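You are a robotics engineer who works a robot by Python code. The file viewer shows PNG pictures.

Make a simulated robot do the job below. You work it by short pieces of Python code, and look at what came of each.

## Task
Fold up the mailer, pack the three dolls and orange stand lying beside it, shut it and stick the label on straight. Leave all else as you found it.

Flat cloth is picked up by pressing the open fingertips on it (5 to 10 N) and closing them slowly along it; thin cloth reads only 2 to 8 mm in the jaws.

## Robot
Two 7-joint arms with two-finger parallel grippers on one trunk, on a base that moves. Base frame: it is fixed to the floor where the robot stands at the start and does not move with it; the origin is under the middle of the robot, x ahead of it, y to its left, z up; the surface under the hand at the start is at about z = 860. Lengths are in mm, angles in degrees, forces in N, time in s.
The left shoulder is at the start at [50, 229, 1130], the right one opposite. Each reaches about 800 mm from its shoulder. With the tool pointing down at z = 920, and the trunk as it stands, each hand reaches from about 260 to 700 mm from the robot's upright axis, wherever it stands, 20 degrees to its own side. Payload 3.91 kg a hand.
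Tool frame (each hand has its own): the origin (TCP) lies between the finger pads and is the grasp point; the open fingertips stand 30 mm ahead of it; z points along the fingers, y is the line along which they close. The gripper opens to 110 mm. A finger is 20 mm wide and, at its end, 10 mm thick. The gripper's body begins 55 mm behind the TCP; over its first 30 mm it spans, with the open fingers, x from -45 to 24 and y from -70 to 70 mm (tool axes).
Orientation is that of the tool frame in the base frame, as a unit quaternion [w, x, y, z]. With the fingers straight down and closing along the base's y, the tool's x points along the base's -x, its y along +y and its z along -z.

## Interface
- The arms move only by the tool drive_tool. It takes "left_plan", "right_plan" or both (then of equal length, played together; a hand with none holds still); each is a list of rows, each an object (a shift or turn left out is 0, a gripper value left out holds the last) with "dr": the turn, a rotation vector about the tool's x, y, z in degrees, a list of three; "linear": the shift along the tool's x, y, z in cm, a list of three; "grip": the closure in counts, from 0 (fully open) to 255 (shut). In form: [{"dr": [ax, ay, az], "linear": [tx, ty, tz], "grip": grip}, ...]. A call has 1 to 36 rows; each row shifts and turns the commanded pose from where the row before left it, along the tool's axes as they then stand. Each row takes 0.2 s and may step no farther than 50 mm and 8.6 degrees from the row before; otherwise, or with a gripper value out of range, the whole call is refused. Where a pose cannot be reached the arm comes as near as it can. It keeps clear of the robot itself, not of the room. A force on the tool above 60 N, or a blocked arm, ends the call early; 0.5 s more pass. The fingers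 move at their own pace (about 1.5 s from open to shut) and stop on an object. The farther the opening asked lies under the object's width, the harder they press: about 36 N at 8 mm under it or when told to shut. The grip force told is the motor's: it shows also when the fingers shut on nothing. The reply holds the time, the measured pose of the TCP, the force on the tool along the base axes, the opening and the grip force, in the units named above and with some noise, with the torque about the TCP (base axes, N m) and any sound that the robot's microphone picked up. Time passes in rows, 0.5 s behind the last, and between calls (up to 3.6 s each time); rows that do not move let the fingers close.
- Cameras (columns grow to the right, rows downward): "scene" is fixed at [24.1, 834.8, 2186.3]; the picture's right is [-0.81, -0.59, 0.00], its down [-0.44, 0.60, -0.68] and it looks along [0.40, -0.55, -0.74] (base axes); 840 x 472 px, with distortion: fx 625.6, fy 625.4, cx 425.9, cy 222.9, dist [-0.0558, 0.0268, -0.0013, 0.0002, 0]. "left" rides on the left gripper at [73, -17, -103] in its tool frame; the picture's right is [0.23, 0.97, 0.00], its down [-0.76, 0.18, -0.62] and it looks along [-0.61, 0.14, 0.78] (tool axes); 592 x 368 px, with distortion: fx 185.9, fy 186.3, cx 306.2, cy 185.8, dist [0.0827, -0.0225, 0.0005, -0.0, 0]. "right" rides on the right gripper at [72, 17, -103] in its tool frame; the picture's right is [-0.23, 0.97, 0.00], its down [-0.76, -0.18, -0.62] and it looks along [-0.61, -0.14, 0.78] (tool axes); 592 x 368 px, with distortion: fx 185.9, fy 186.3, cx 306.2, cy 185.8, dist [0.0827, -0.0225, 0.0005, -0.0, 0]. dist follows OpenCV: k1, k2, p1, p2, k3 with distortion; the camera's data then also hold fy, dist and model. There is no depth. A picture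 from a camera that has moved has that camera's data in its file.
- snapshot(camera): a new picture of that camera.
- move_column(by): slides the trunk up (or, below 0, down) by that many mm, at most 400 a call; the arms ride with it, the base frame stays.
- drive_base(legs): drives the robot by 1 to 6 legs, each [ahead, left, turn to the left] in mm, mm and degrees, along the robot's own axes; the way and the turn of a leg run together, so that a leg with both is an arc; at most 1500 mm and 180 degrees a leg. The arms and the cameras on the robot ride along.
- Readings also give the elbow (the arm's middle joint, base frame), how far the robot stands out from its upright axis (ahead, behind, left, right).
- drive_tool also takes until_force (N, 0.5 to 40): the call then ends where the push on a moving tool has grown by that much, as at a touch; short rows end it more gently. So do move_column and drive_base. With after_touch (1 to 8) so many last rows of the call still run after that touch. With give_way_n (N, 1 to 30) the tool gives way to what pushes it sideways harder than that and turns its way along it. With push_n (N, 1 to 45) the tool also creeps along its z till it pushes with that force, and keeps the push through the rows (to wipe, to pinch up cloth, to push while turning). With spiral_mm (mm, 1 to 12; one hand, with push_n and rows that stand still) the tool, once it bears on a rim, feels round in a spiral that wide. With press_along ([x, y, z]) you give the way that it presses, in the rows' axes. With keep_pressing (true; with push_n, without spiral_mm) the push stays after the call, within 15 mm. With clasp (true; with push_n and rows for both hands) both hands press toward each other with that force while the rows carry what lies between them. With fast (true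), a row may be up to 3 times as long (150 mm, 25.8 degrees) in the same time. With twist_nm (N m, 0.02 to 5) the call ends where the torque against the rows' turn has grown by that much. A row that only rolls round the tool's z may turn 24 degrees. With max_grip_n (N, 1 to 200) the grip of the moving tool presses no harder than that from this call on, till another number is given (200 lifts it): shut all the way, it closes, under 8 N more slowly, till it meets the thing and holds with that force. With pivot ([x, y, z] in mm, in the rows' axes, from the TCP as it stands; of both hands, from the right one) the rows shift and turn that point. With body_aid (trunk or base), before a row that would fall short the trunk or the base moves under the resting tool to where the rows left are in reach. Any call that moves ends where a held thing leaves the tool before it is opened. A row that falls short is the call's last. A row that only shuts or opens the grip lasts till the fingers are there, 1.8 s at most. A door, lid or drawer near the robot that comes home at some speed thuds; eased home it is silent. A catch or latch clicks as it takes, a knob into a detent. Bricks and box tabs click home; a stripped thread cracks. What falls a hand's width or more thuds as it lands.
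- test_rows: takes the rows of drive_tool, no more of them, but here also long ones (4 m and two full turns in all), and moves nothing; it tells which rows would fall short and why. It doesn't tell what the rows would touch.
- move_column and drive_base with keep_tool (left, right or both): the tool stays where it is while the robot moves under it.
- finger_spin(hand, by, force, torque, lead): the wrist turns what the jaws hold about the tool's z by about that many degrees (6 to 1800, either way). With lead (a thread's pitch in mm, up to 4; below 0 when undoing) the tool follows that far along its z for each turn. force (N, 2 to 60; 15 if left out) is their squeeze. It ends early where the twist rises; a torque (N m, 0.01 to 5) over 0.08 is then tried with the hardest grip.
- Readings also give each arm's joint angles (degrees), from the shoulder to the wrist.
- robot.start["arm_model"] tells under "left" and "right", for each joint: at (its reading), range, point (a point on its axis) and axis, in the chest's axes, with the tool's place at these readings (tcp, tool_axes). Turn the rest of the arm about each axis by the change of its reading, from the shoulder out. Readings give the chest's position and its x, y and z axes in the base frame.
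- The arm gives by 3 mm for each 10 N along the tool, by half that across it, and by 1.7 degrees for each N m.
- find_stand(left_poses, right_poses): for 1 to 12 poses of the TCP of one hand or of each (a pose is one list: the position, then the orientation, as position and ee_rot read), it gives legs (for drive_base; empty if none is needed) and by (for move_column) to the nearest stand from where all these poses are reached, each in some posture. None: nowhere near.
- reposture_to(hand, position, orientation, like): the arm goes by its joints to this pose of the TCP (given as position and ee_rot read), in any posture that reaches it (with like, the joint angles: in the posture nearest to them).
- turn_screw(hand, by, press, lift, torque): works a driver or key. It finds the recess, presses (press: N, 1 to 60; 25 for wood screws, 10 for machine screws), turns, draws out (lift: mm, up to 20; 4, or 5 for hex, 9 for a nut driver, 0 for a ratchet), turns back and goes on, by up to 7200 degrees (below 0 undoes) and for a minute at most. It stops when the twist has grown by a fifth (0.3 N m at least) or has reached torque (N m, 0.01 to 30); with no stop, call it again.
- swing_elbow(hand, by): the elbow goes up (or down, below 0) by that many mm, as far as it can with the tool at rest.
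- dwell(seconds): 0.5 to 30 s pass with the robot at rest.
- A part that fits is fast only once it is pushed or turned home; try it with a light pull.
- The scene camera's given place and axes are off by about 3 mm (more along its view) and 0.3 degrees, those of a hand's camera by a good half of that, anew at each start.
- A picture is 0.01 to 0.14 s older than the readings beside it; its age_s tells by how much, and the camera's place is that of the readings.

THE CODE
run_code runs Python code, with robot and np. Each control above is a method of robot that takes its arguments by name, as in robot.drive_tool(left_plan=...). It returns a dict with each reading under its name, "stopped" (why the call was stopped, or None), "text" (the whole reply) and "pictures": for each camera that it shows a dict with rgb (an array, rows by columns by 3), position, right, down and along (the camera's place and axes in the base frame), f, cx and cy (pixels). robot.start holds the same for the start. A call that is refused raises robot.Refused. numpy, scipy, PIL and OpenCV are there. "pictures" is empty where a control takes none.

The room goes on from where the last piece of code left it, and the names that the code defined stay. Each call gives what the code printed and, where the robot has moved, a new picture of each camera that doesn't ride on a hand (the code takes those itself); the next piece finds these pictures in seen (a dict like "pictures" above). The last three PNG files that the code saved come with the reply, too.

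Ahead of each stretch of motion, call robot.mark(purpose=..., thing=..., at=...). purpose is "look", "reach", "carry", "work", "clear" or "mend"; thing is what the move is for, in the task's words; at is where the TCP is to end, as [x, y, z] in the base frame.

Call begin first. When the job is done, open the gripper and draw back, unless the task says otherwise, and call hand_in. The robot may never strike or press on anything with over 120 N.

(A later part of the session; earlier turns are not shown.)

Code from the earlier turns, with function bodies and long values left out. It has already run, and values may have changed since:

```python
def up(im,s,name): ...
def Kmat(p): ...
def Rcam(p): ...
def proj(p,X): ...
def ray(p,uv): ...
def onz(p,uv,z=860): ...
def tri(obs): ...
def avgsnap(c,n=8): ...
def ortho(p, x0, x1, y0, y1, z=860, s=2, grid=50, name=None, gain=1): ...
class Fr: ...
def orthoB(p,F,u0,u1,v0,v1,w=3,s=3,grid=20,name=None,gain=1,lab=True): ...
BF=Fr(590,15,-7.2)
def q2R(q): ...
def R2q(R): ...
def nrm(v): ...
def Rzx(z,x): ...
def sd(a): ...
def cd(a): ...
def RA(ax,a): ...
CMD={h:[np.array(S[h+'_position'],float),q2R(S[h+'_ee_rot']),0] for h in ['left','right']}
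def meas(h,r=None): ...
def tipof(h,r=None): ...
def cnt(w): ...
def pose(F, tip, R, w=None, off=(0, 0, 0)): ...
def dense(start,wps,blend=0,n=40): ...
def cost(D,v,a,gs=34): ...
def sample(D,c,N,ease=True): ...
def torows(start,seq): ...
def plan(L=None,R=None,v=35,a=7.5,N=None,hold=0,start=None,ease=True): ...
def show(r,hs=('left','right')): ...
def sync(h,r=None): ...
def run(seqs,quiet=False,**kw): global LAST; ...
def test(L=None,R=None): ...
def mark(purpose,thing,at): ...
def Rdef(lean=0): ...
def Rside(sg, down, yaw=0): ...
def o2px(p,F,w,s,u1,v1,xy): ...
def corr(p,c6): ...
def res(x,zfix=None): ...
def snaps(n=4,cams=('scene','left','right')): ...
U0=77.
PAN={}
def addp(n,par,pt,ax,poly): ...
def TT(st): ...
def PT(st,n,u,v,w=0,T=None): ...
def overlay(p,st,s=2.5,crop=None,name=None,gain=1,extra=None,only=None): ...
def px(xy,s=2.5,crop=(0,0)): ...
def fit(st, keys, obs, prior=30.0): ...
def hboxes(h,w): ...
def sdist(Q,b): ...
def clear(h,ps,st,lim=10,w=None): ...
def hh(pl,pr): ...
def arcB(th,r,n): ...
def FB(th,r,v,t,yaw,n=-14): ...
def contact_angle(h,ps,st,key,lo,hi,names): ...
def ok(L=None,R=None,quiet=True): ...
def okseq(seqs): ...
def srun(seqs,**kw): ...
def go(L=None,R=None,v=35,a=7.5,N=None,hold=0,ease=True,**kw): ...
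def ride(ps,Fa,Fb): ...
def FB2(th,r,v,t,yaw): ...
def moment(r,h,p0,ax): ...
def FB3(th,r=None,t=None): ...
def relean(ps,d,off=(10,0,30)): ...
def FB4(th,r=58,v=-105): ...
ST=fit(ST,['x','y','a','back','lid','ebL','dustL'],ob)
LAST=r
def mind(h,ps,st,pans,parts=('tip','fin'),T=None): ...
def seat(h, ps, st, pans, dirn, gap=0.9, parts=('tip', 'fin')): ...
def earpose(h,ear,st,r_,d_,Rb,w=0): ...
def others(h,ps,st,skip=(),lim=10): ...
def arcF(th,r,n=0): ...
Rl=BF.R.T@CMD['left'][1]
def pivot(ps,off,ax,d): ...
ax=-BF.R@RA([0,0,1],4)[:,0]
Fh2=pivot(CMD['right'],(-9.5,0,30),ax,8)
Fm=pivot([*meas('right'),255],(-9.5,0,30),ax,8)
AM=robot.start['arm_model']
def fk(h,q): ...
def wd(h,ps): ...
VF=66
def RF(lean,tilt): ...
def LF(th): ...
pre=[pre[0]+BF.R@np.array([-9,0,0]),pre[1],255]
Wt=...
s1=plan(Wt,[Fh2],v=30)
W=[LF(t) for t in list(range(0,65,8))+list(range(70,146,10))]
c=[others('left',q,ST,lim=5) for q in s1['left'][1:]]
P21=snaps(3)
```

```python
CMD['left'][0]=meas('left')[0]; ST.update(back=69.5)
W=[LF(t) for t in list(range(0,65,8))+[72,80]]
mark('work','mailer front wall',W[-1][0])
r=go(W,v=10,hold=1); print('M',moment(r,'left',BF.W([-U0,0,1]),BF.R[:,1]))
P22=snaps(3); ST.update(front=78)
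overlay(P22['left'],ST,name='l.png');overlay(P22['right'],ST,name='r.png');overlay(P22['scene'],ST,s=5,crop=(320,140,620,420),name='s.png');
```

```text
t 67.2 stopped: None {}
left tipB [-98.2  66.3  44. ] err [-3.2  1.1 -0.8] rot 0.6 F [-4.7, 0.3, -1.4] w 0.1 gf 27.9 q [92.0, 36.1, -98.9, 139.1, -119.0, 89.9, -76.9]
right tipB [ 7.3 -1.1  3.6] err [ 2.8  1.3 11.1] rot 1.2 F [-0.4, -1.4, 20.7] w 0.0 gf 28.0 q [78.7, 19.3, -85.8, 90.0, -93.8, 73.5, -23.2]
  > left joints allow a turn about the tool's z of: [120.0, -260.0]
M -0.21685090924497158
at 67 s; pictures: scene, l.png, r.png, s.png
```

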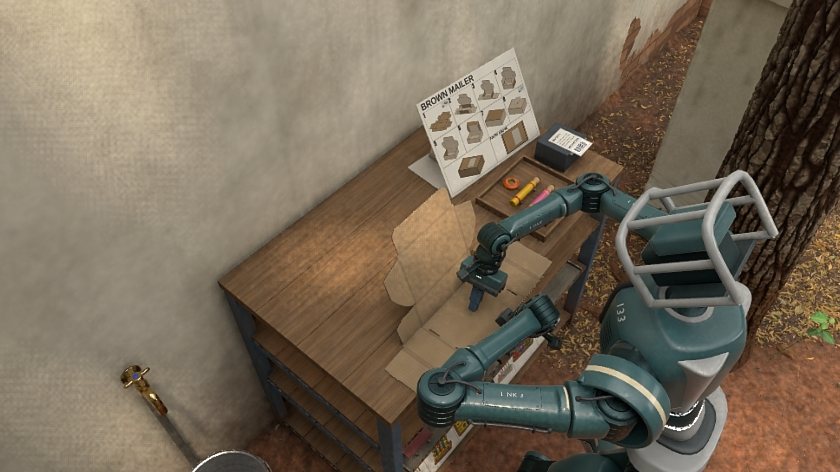

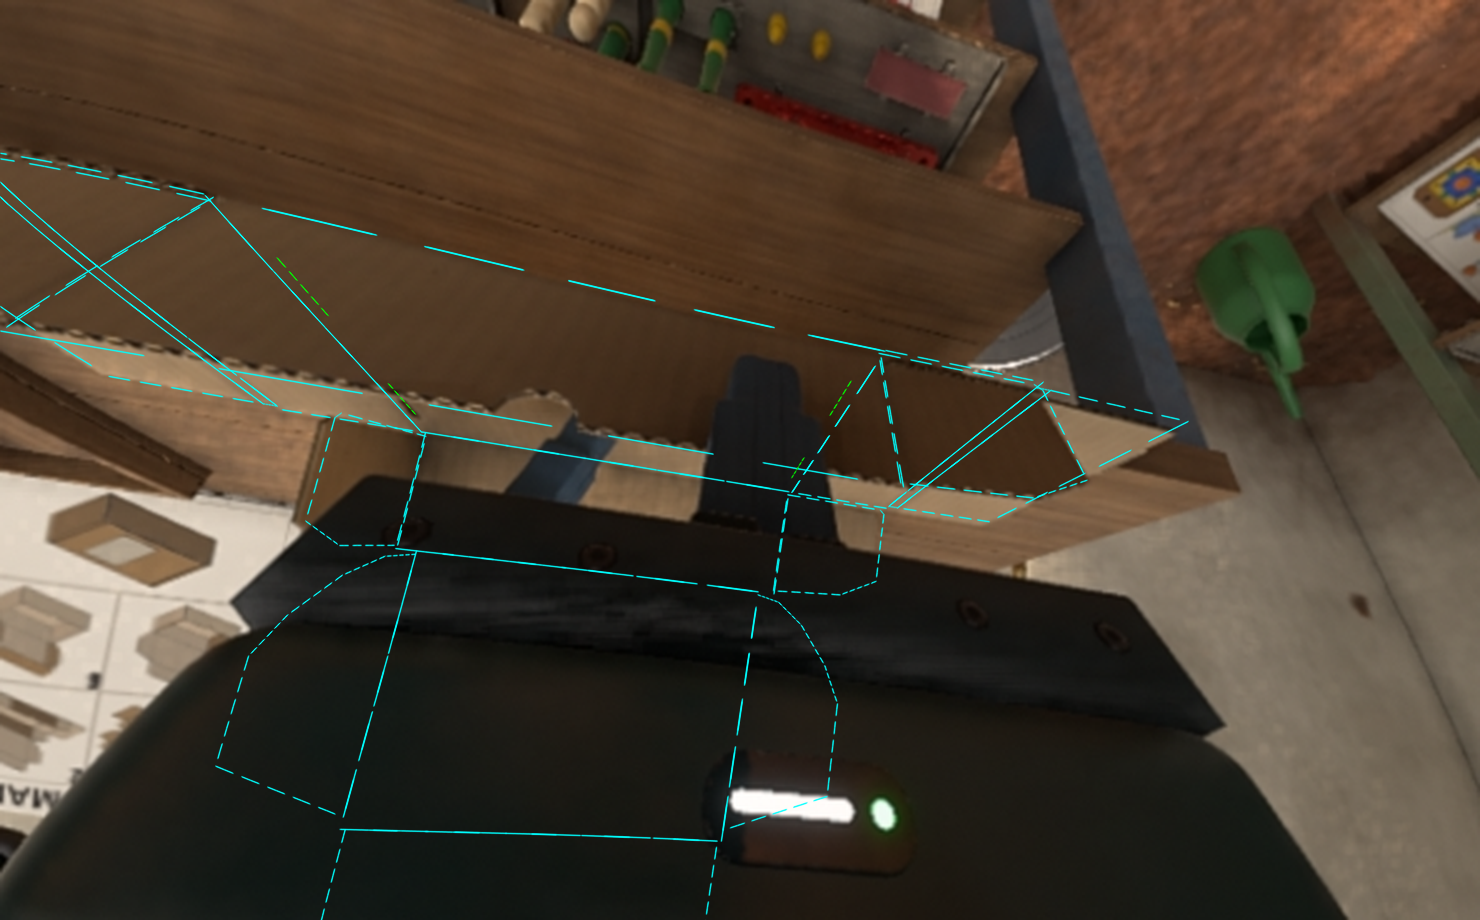

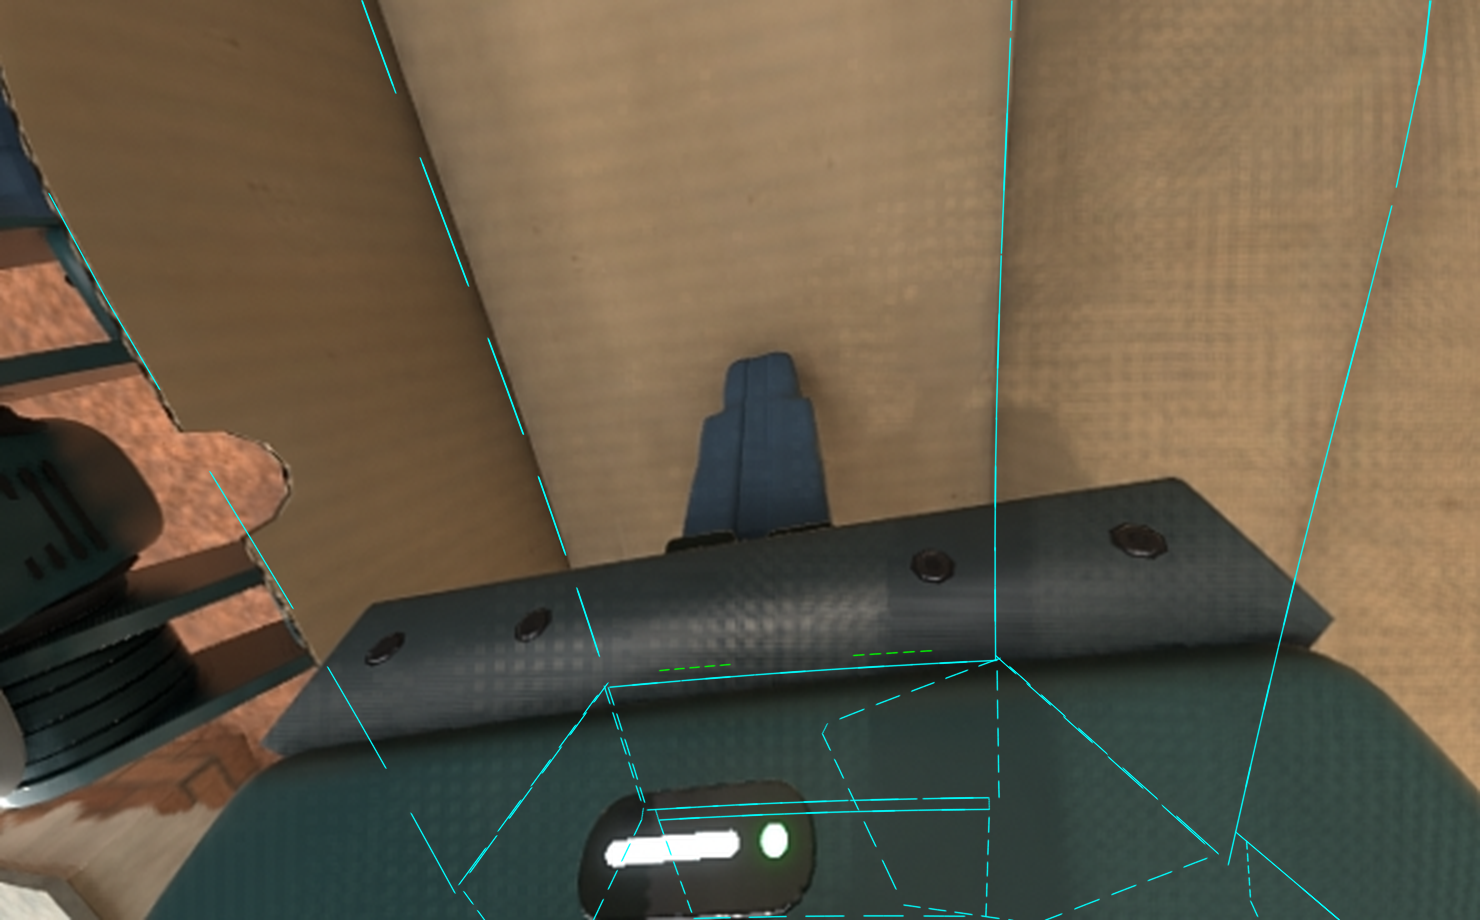

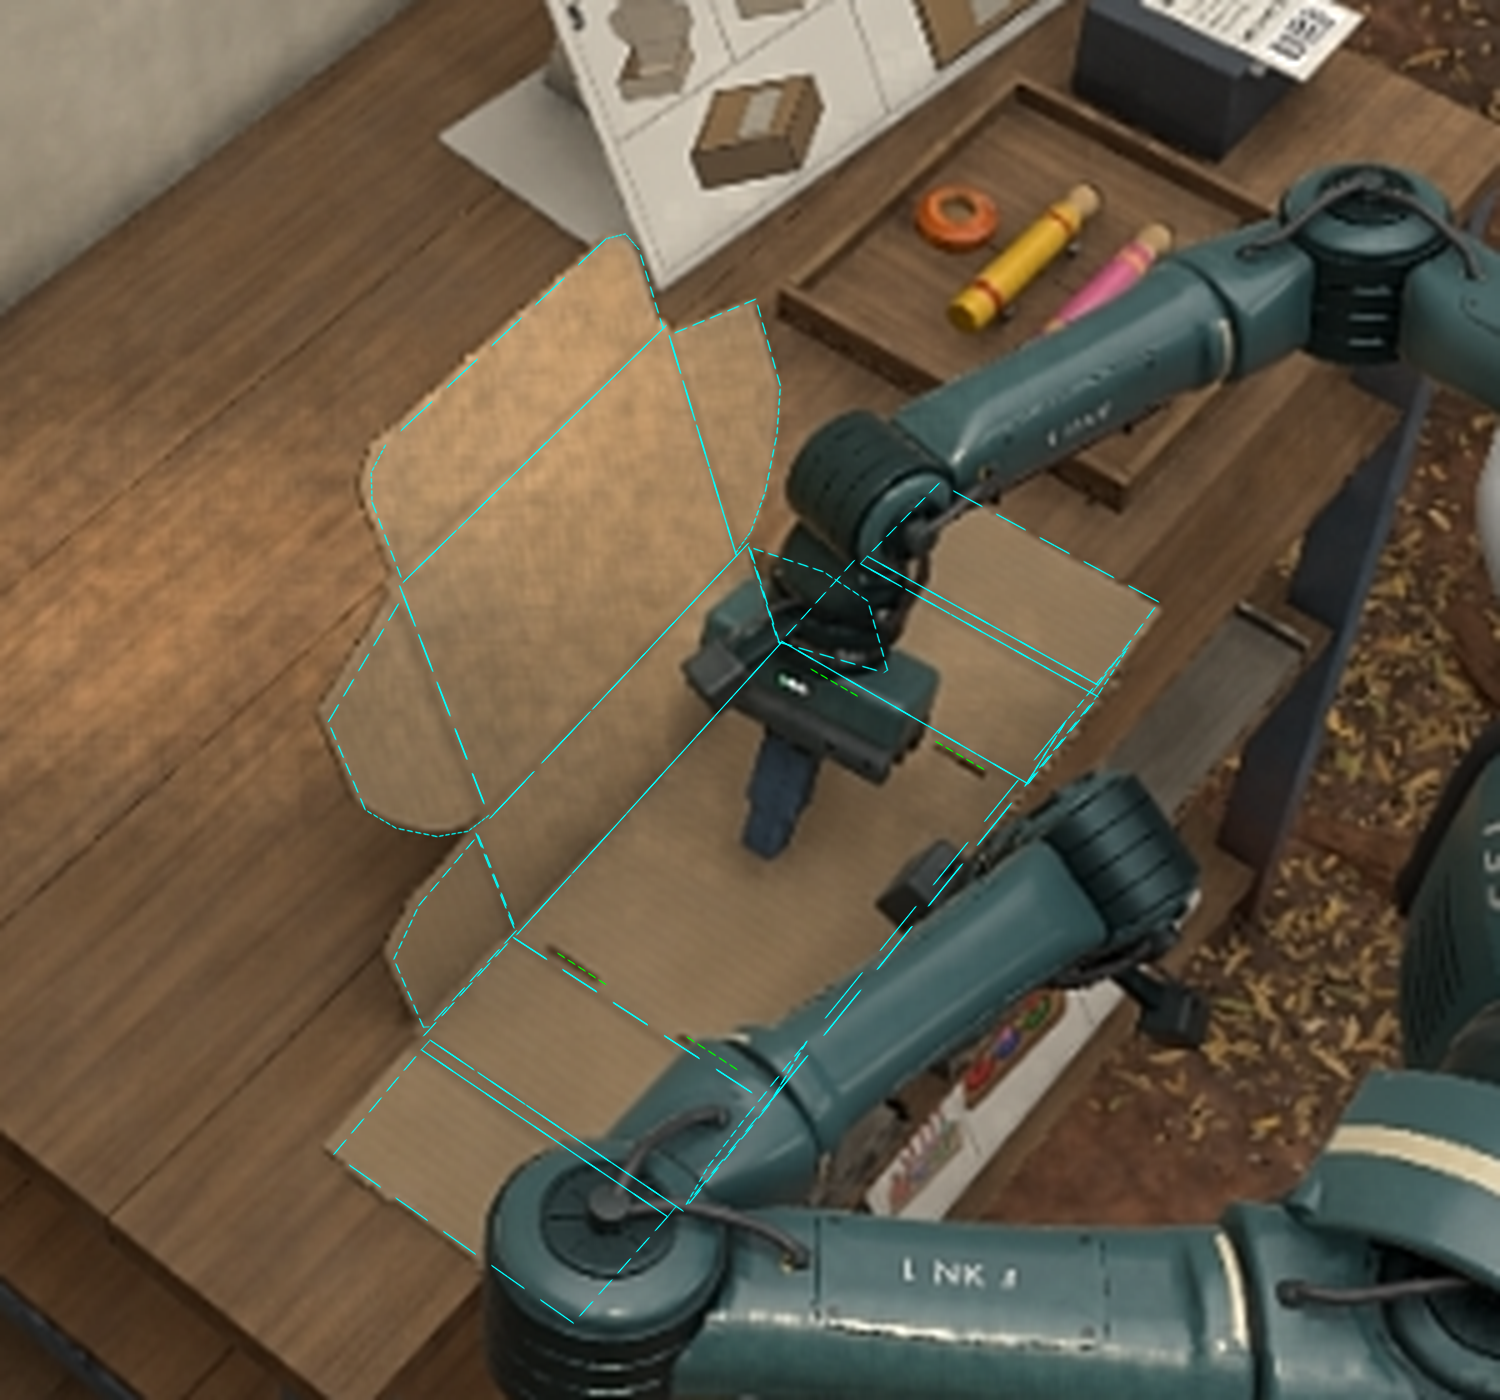

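```python
ST.update(x=454.6,y=32.7,a=-1.7,ebR=85); BF.set(ST['x'],ST['y'],ST['a'],862)
W=[LF(t) for t in (92,104,116,128,136,143)]
mark('work','mailer front wall',W[-1][0])
r=go(W,v=10,hold=2); print('M',moment(r,'left',BF.W([-U0,0,1]),BF.R[:,1]))
P23=snaps(3); ST.update(front=138)
overlay(P23['left'],ST,name='l.png');overlay(P23['right'],ST,name='r.png');overlay(P23['scene'],ST,s=5,crop=(320,140,620,420),name='s.png');
```

```text
t 69.1 stopped: None {}
left tipB [-50.5  65.   29.4] err [-3.4  4.4  2.8] rot 0.5 F [-4.5, 2.8, 7.2] w 0.1 gf 27.7 q [88.1, 43.7, -100.3, 134.4, -129.6, 75.6, -86.9]
right tipB [ 5.6 -0.5  3.6] err [ 2.8  1.4 11.1] rot 1.2 F [0.4, -1.9, 20.9] w 0.0 gf 28.2 q [78.7, 19.3, -85.8, 89.9, -93.9, 73.5, -23.3]
  > left joints allow a turn about the tool's z of: [120.0, -310.0]
M -0.39910779545730557
at 69 s; pictures: scene, l.png, r.png, s.png
```

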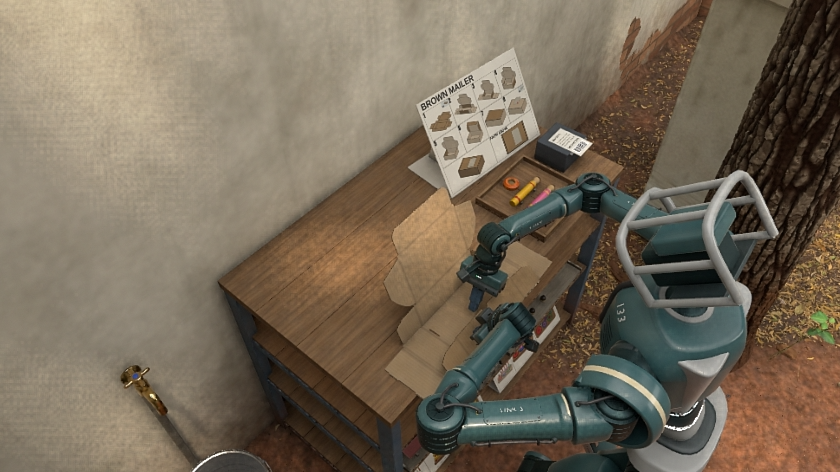

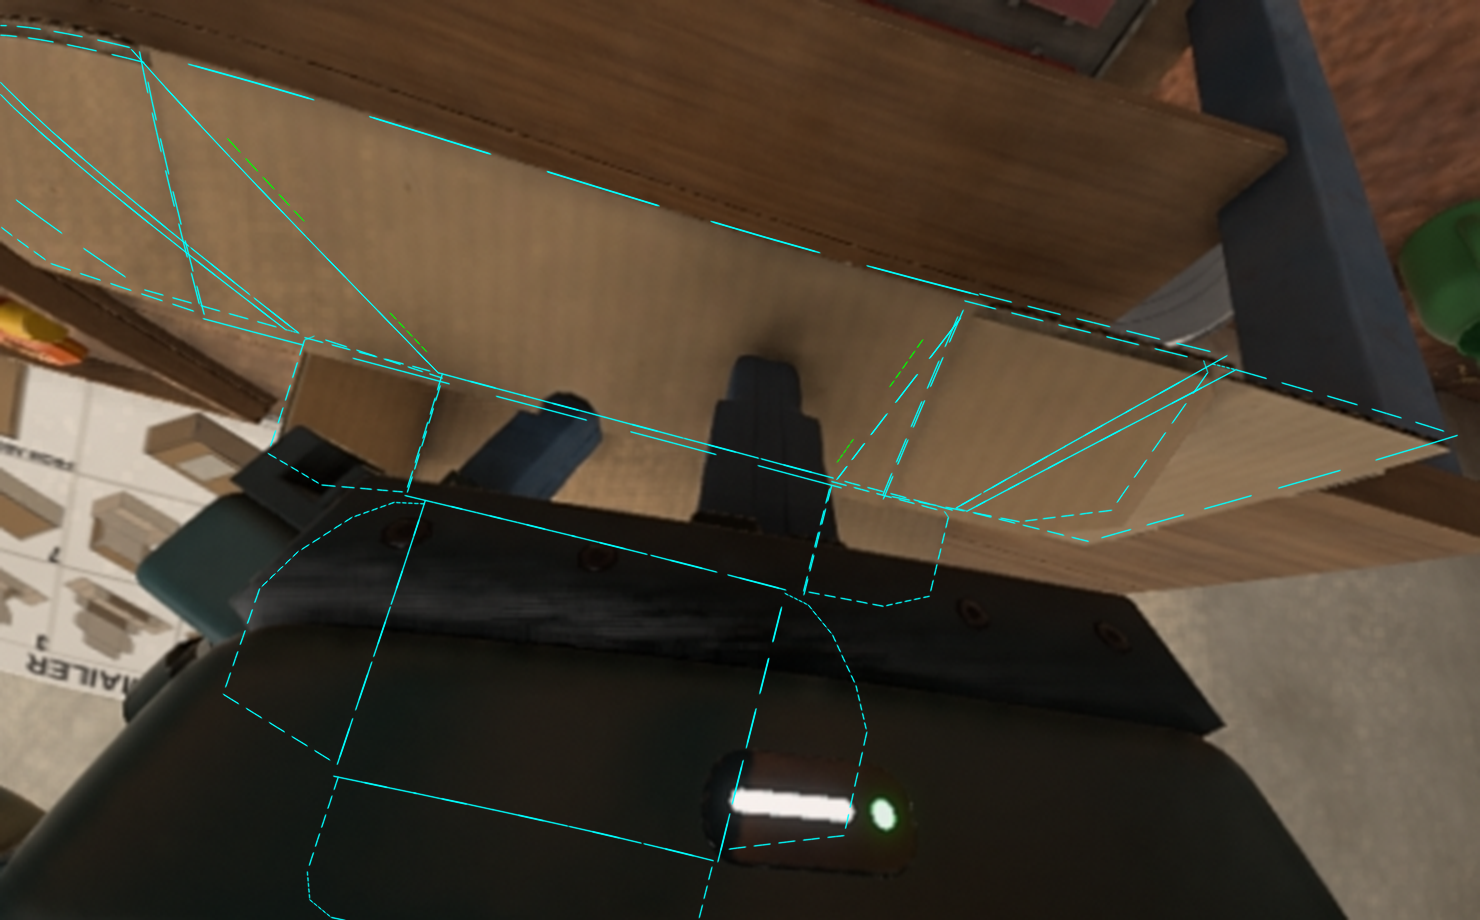

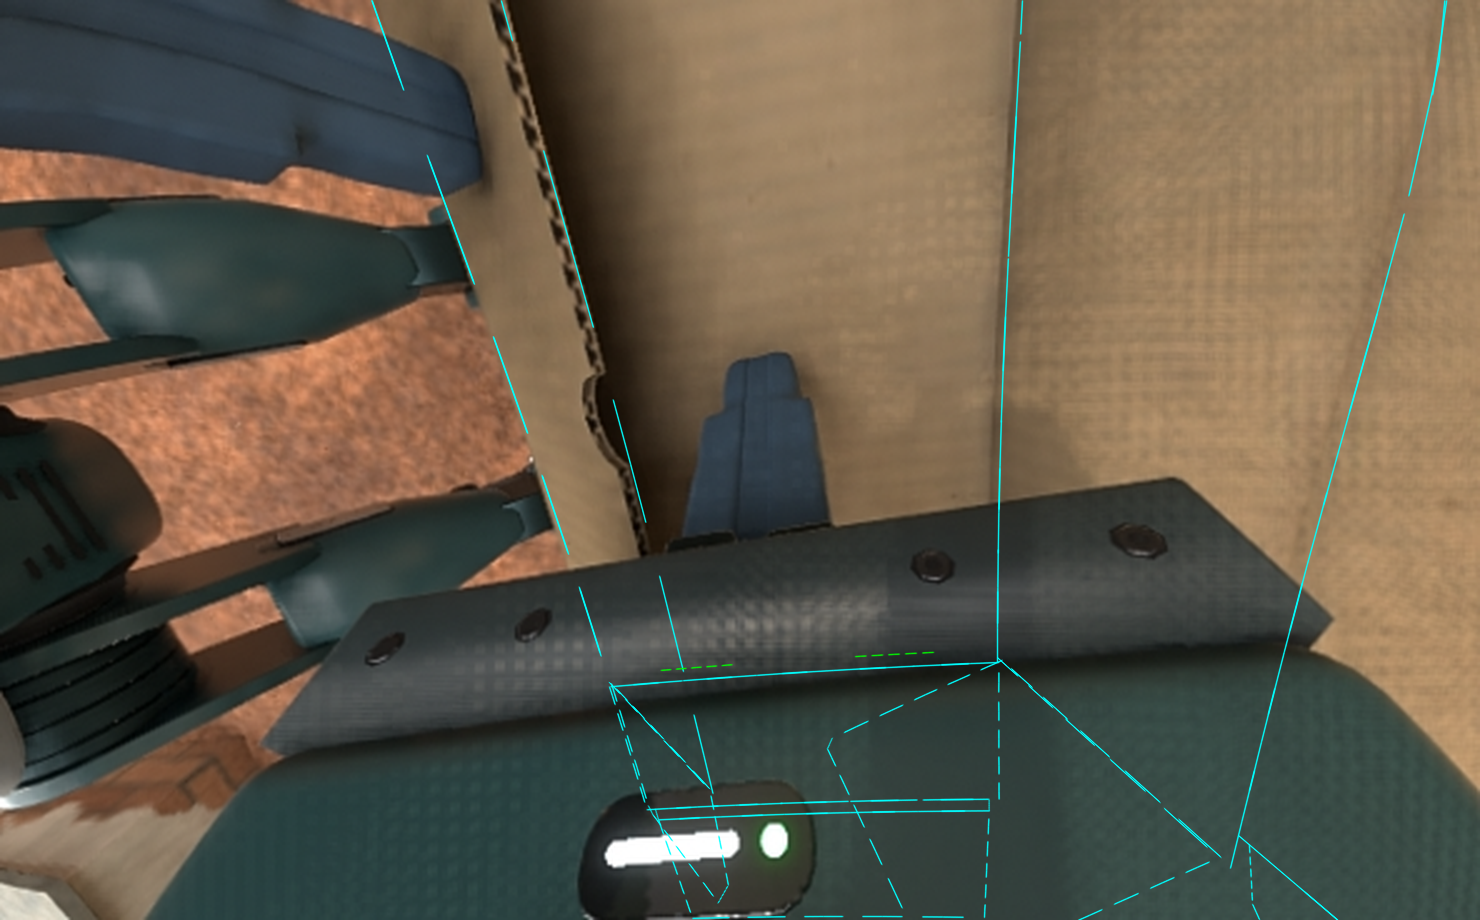

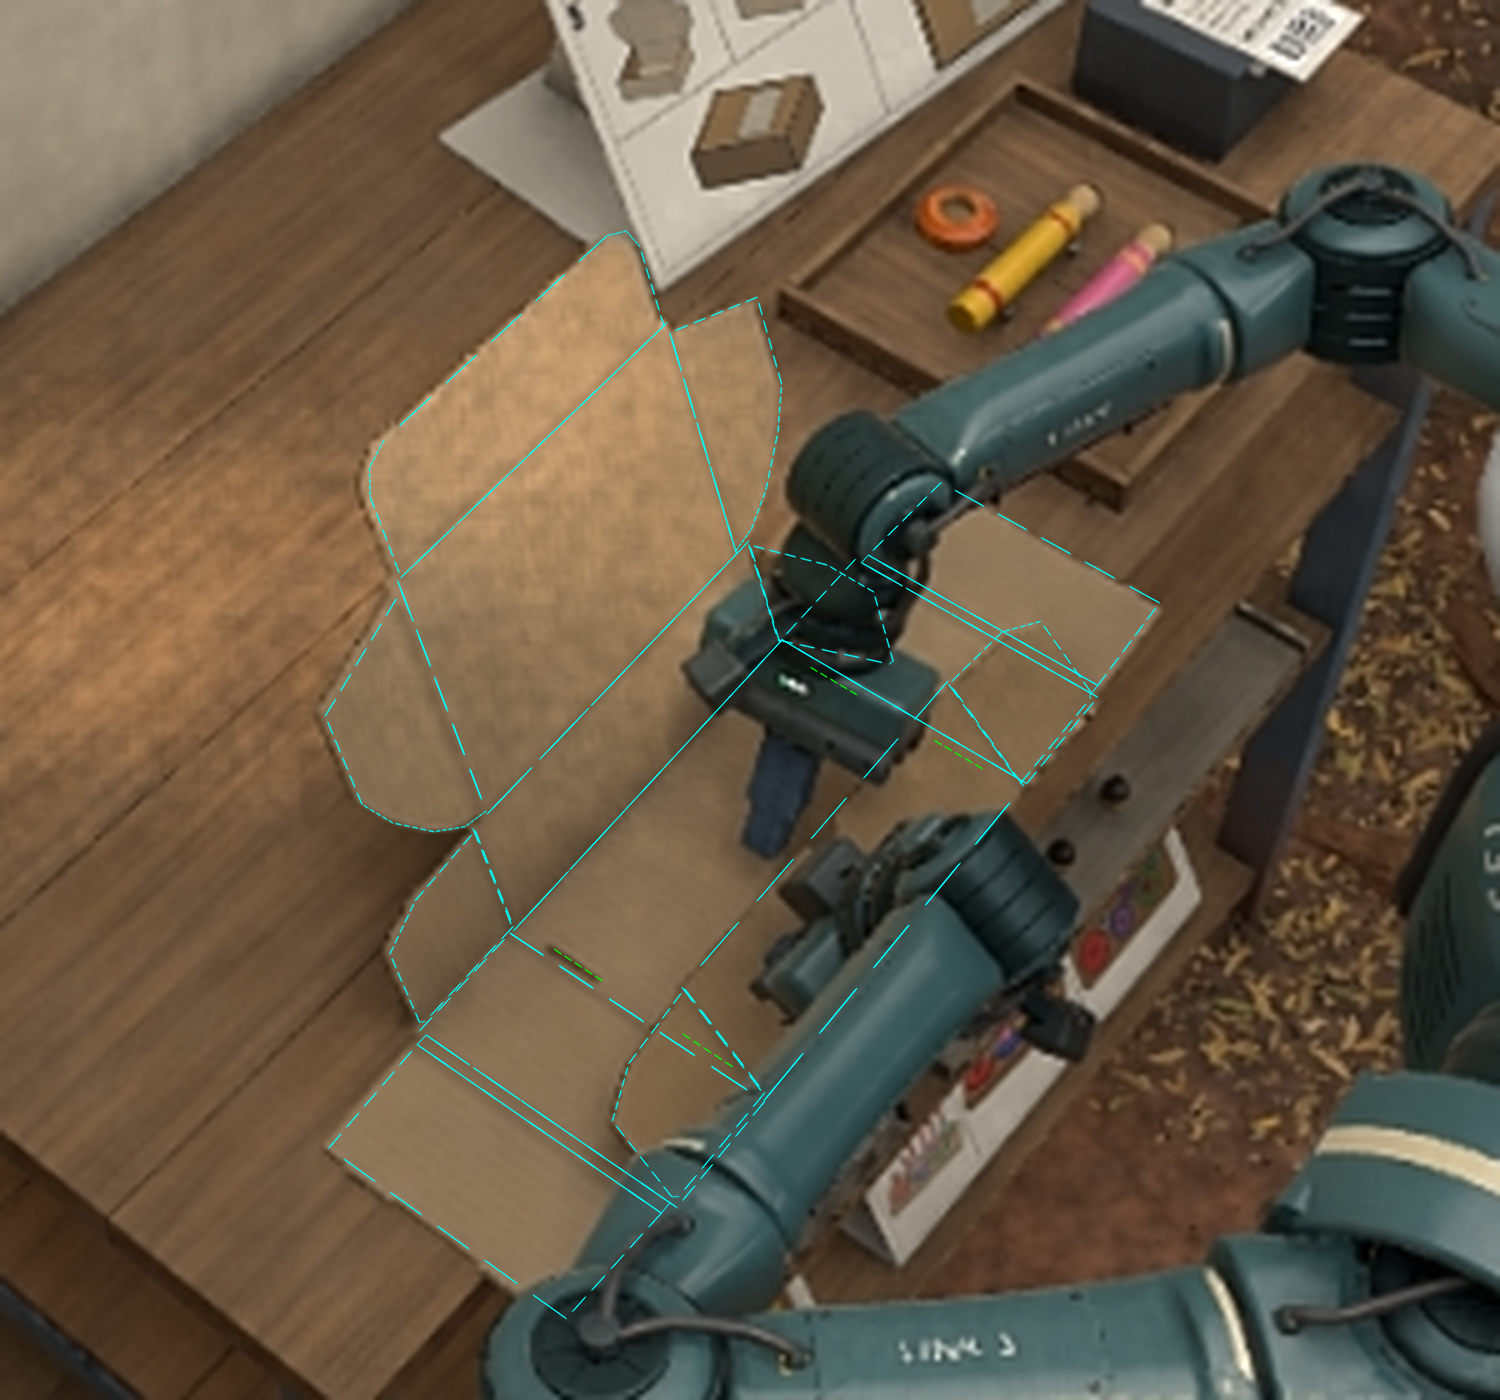

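```python
def Rw(gam,az,xh=(-1,0,0)):
    # fingers point down; the wrist lies gam degrees off the vertical, toward azimuth az (0=+u, 90=+v)
    w=np.array([sd(gam)*cd(az),sd(gam)*sd(az),cd(gam)]); ax=np.cross([0,0,1.],w)
    return RA(ax,gam)@Rzx([0,0,-1],xh) if gam>1e-6 else Rzx([0,0,-1],xh)
def LF2(th,dr=0):
    q=LF(min(th,150)); a0=arcF(min(th,150),48.5,-.9); a1=arcF(th,48.5+dr,-.9); q[0]=q[0]+BF.R@np.array([a1[0]-a0[0],0,a1[1]-a0[1]]); return q
mark('work','mailer front wall',LF2(154)[0])
r=go([LF2(154)],N=3,hold=12); print('M',moment(r,'left',BF.W([-U0,0,1]),BF.R[:,1]))
P24=snaps(2)
W=[LF2(t,d) for t,d in ((140,.5),(122,1.5),(104,2),(88,2),(72,1))]
Wp=[pose(BF,[-116,110,36],Rw(26,172),0),pose(BF,[-108,170,17],Rw(30,160),0)]
s=dict(ST); s.update(front=76)
s1=plan(W,v=13); s2=plan(Wp,v=25,start={'left':s1['left'][-1]})
print([others('left',q,s,lim=5) for q in s2['left']],[wd('left',q) for q in s2['left']])
mark('clear','mailer front wall',W[-1][0]); r=srun(s1)
P25=snaps(3); ST.update(front=79)
overlay(P25['left'],ST,name='l.png');overlay(P25['right'],ST,name='r.png');overlay(P24['right'],dict(ST,front=145),name='r0.png')
```

```text
t 72.4 stopped: None {}
left tipB [-45.2  63.9  23.4] err [-3.   3.6  4.6] rot 0.7 F [-5.8, 5.4, 9.9] w 0.1 gf 28.5 q [87.2, 43.8, -100.7, 133.4, -131.1, 74.4, -87.3]
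right tipB [ 5.6 -0.6  3.6] err [ 2.8  1.3 11.1] rot 1.2 F [1.6, -2.3, 21.3] w 0.0 gf 28.2 q [78.7, 19.3, -85.9, 89.9, -93.9, 73.5, -23.3]
  > left joints allow a turn about the tool's z of: [120.0, -310.0]
M -0.539171850551578
[[], [], [], [], [], [], []] [245, 230, 214, 208, 207, 209, 211]
t 74.2 stopped: None {}
left tipB [-102.4   66.7   44.4] err [-0.7  1.   0.1] rot 0.5 F [0.2, 0.1, -0.4] w 0.1 gf 27.5 q [94.2, 35.0, -99.3, 139.1, -116.8, 90.9, -76.1]
right tipB [ 5.7 -0.6  3.6] err [ 2.9  1.3 11.1] rot 1.2 F [-0.5, -2.4, 21.5] w 0.0 gf 28.2 q [79.2, 19.3, -85.5, 90.2, -93.4, 74.0, -23.1]
  > left joints allow a turn about the tool's z of: [110.0, -260.0]
at 74 s; pictures: scene, l.png, r.png, r0.png
```

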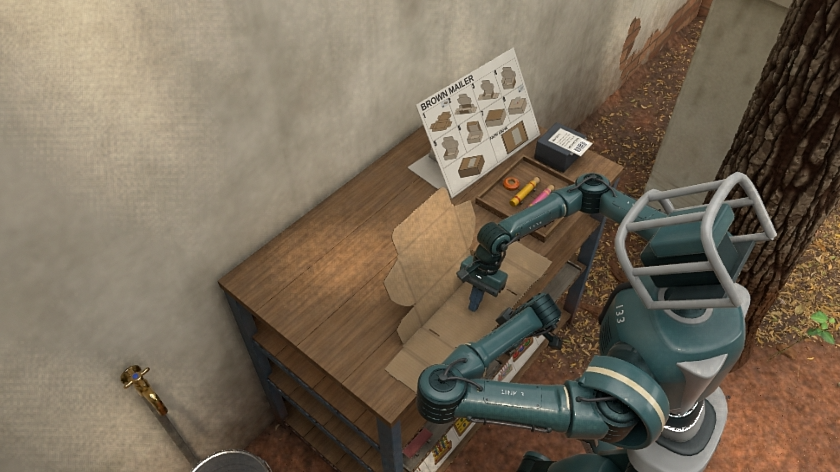

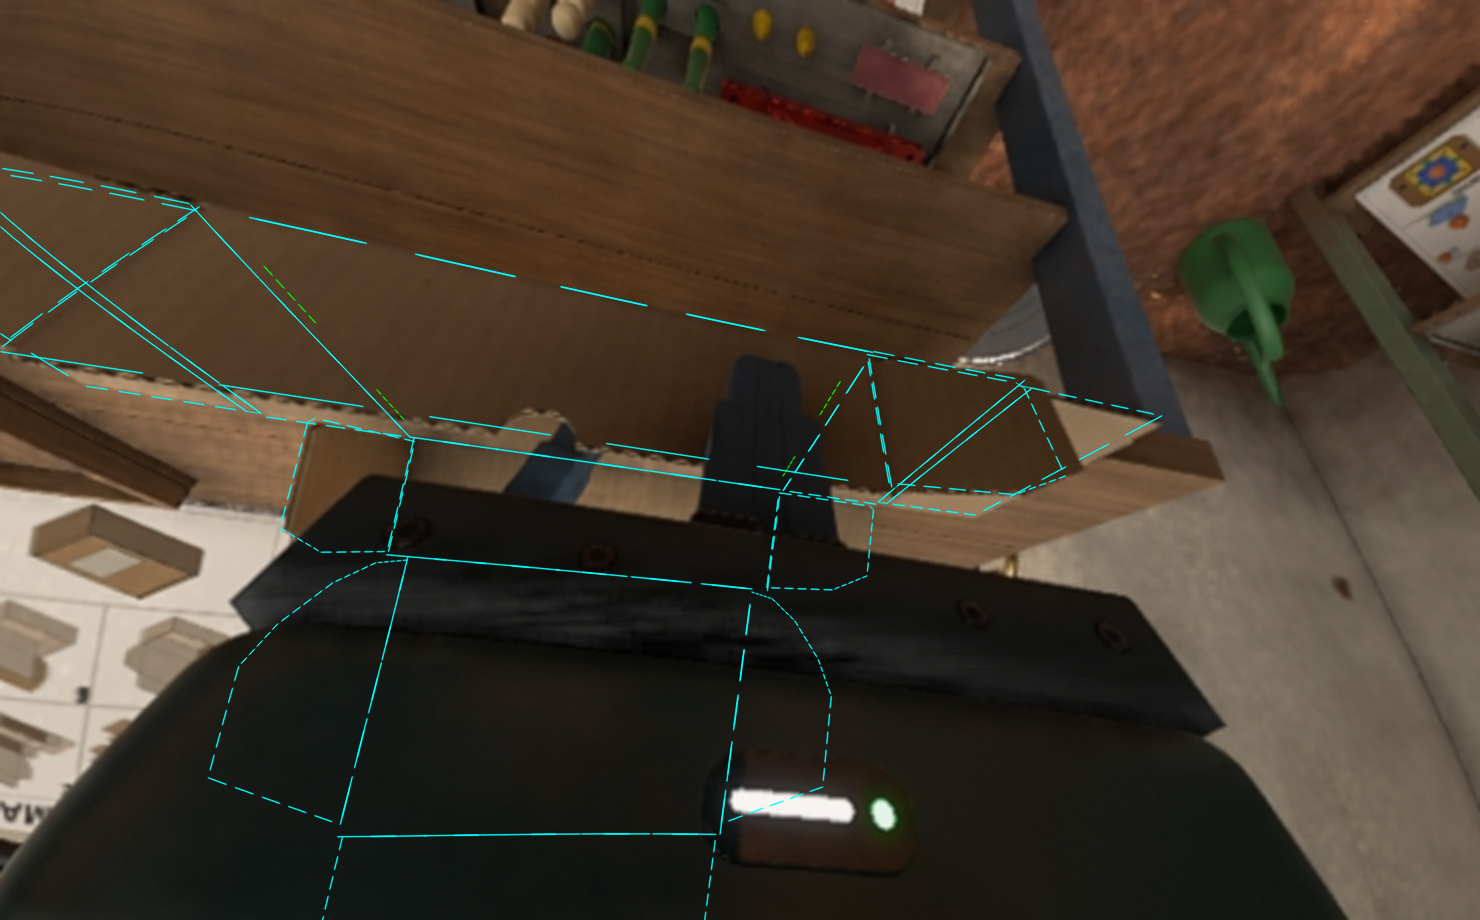

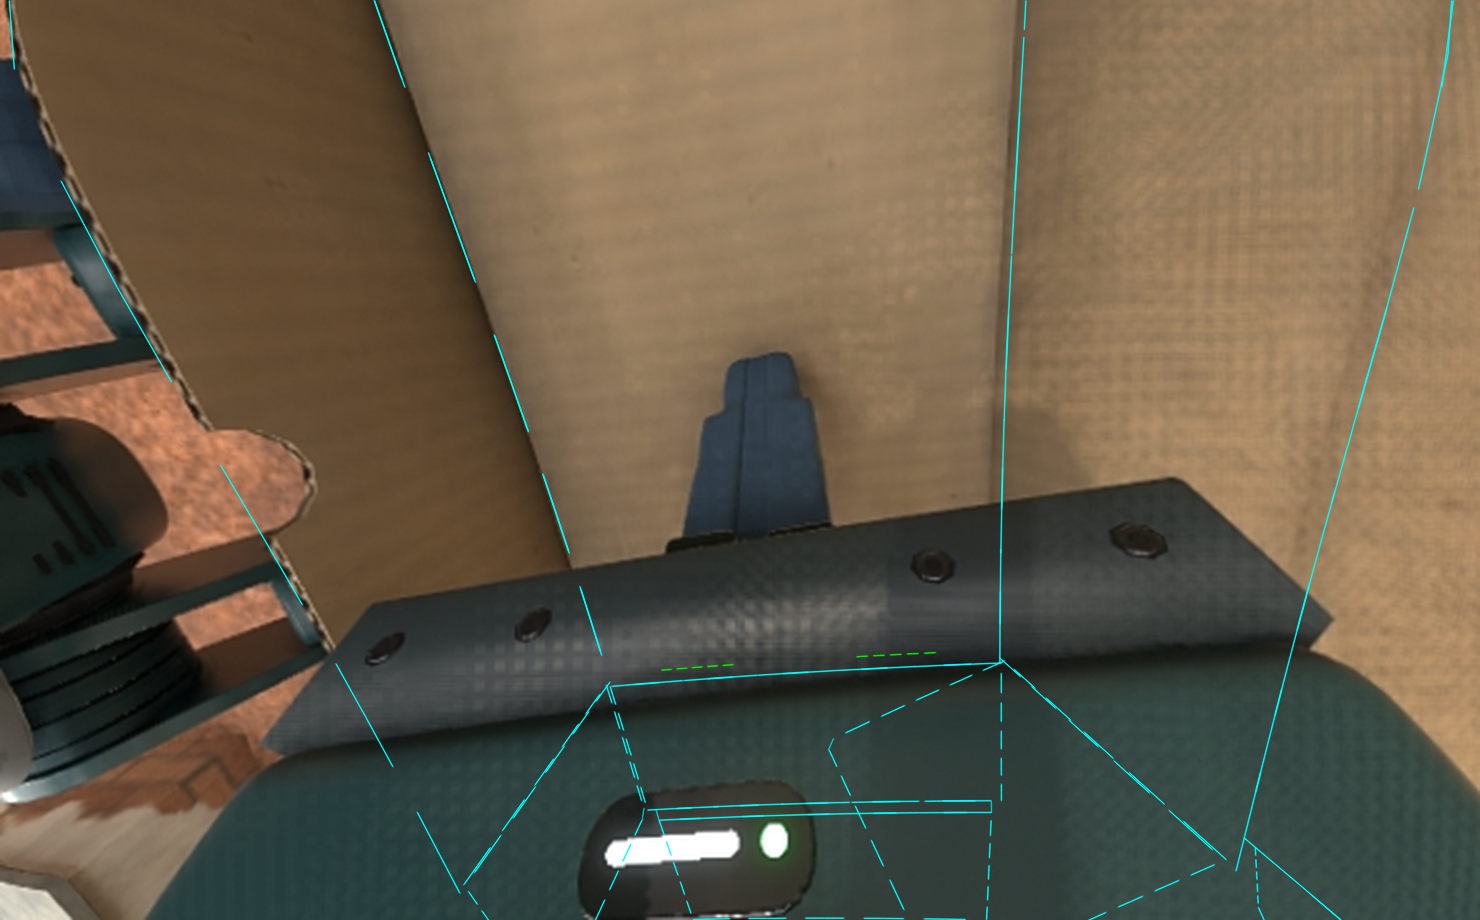

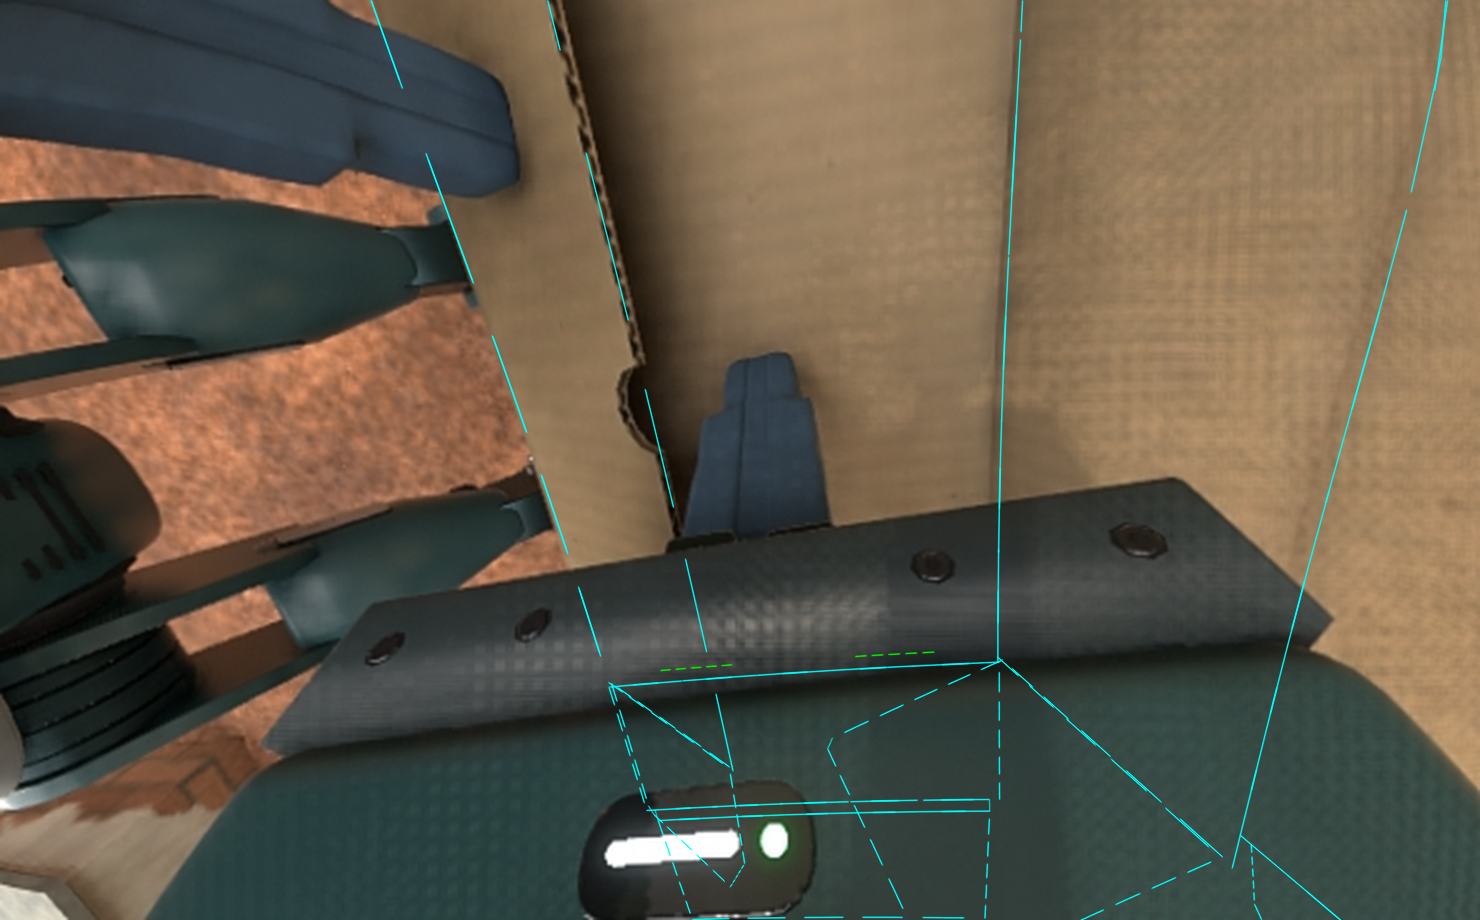

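```python
import inspect
names=[k for k,v in globals().items() if callable(v) and getattr(v,'__module__',None) in ('__main__',None,'builtins') and not k.startswith('_')]
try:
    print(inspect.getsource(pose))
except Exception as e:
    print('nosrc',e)
print(PAN)
P=snaps(6)
print(type(P), P.keys())
overlay(P['scene'],ST,s=4,crop=(300,120,640,420),name='a.png')
up(P['left']['rgb'],2.5,'b.png')
up(P['right']['rgb'],2.5,'c.png')
```

```text
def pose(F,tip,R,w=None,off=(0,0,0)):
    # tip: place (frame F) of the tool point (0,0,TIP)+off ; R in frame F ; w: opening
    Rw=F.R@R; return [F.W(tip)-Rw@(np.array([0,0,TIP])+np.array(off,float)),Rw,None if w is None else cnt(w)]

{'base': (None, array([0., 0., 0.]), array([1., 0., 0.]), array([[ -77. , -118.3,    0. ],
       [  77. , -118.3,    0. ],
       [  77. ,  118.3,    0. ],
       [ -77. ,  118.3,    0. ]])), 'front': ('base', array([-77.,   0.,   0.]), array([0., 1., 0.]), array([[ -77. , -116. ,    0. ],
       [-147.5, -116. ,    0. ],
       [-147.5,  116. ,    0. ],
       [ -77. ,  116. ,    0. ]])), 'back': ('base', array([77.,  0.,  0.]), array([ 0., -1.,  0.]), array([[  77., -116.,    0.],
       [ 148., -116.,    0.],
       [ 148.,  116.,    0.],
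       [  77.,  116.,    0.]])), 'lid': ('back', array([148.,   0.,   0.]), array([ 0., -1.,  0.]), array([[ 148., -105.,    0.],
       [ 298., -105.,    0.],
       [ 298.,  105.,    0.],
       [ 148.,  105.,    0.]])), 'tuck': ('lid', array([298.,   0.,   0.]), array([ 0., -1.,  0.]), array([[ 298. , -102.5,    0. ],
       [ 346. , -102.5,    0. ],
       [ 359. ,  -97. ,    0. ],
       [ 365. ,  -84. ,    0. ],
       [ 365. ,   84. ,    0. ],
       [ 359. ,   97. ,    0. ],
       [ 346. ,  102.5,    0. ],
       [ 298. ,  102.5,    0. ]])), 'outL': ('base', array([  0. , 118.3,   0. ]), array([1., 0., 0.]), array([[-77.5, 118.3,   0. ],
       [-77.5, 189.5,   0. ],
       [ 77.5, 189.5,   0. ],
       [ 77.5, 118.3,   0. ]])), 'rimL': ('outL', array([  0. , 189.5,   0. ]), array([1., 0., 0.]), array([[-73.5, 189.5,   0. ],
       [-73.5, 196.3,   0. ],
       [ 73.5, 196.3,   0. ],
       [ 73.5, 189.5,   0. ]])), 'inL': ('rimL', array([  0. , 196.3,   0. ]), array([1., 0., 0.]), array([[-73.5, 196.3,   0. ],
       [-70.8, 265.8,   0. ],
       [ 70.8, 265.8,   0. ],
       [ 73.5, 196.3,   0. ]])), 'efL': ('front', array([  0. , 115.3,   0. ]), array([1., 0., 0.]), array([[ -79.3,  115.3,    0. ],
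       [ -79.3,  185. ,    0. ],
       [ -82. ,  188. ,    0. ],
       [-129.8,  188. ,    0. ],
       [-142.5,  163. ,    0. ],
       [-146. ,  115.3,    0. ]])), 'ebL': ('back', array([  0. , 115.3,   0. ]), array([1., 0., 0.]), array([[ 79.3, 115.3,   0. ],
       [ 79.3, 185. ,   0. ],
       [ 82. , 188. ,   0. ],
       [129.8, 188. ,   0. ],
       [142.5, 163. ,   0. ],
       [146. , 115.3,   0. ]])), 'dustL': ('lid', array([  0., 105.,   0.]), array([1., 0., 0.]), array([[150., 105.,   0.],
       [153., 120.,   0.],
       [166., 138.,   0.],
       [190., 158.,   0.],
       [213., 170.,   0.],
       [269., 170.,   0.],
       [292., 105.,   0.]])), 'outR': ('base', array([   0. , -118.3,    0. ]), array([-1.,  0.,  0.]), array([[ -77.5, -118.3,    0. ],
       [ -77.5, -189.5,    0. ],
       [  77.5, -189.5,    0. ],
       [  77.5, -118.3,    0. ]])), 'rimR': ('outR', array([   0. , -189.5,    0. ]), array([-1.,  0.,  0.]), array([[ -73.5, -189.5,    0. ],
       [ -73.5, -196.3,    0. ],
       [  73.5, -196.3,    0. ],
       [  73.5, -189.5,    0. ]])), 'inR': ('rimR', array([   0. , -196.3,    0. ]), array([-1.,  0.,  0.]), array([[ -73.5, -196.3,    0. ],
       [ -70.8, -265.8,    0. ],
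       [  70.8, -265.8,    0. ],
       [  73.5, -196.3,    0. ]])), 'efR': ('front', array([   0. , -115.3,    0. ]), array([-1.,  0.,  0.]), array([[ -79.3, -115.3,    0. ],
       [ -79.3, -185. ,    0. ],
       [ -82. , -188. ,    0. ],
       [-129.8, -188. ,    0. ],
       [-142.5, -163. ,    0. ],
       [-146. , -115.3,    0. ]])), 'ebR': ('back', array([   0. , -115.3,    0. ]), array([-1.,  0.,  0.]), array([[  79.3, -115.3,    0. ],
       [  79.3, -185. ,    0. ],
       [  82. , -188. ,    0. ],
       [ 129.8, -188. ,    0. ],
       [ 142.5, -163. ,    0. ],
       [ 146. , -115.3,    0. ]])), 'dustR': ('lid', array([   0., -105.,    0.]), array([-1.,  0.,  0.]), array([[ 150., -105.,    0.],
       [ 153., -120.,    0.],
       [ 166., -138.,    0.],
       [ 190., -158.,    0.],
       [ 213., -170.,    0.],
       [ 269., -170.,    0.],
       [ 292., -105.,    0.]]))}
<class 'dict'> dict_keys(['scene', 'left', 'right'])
at 74 s; pictures: a.png, b.png, c.png
```

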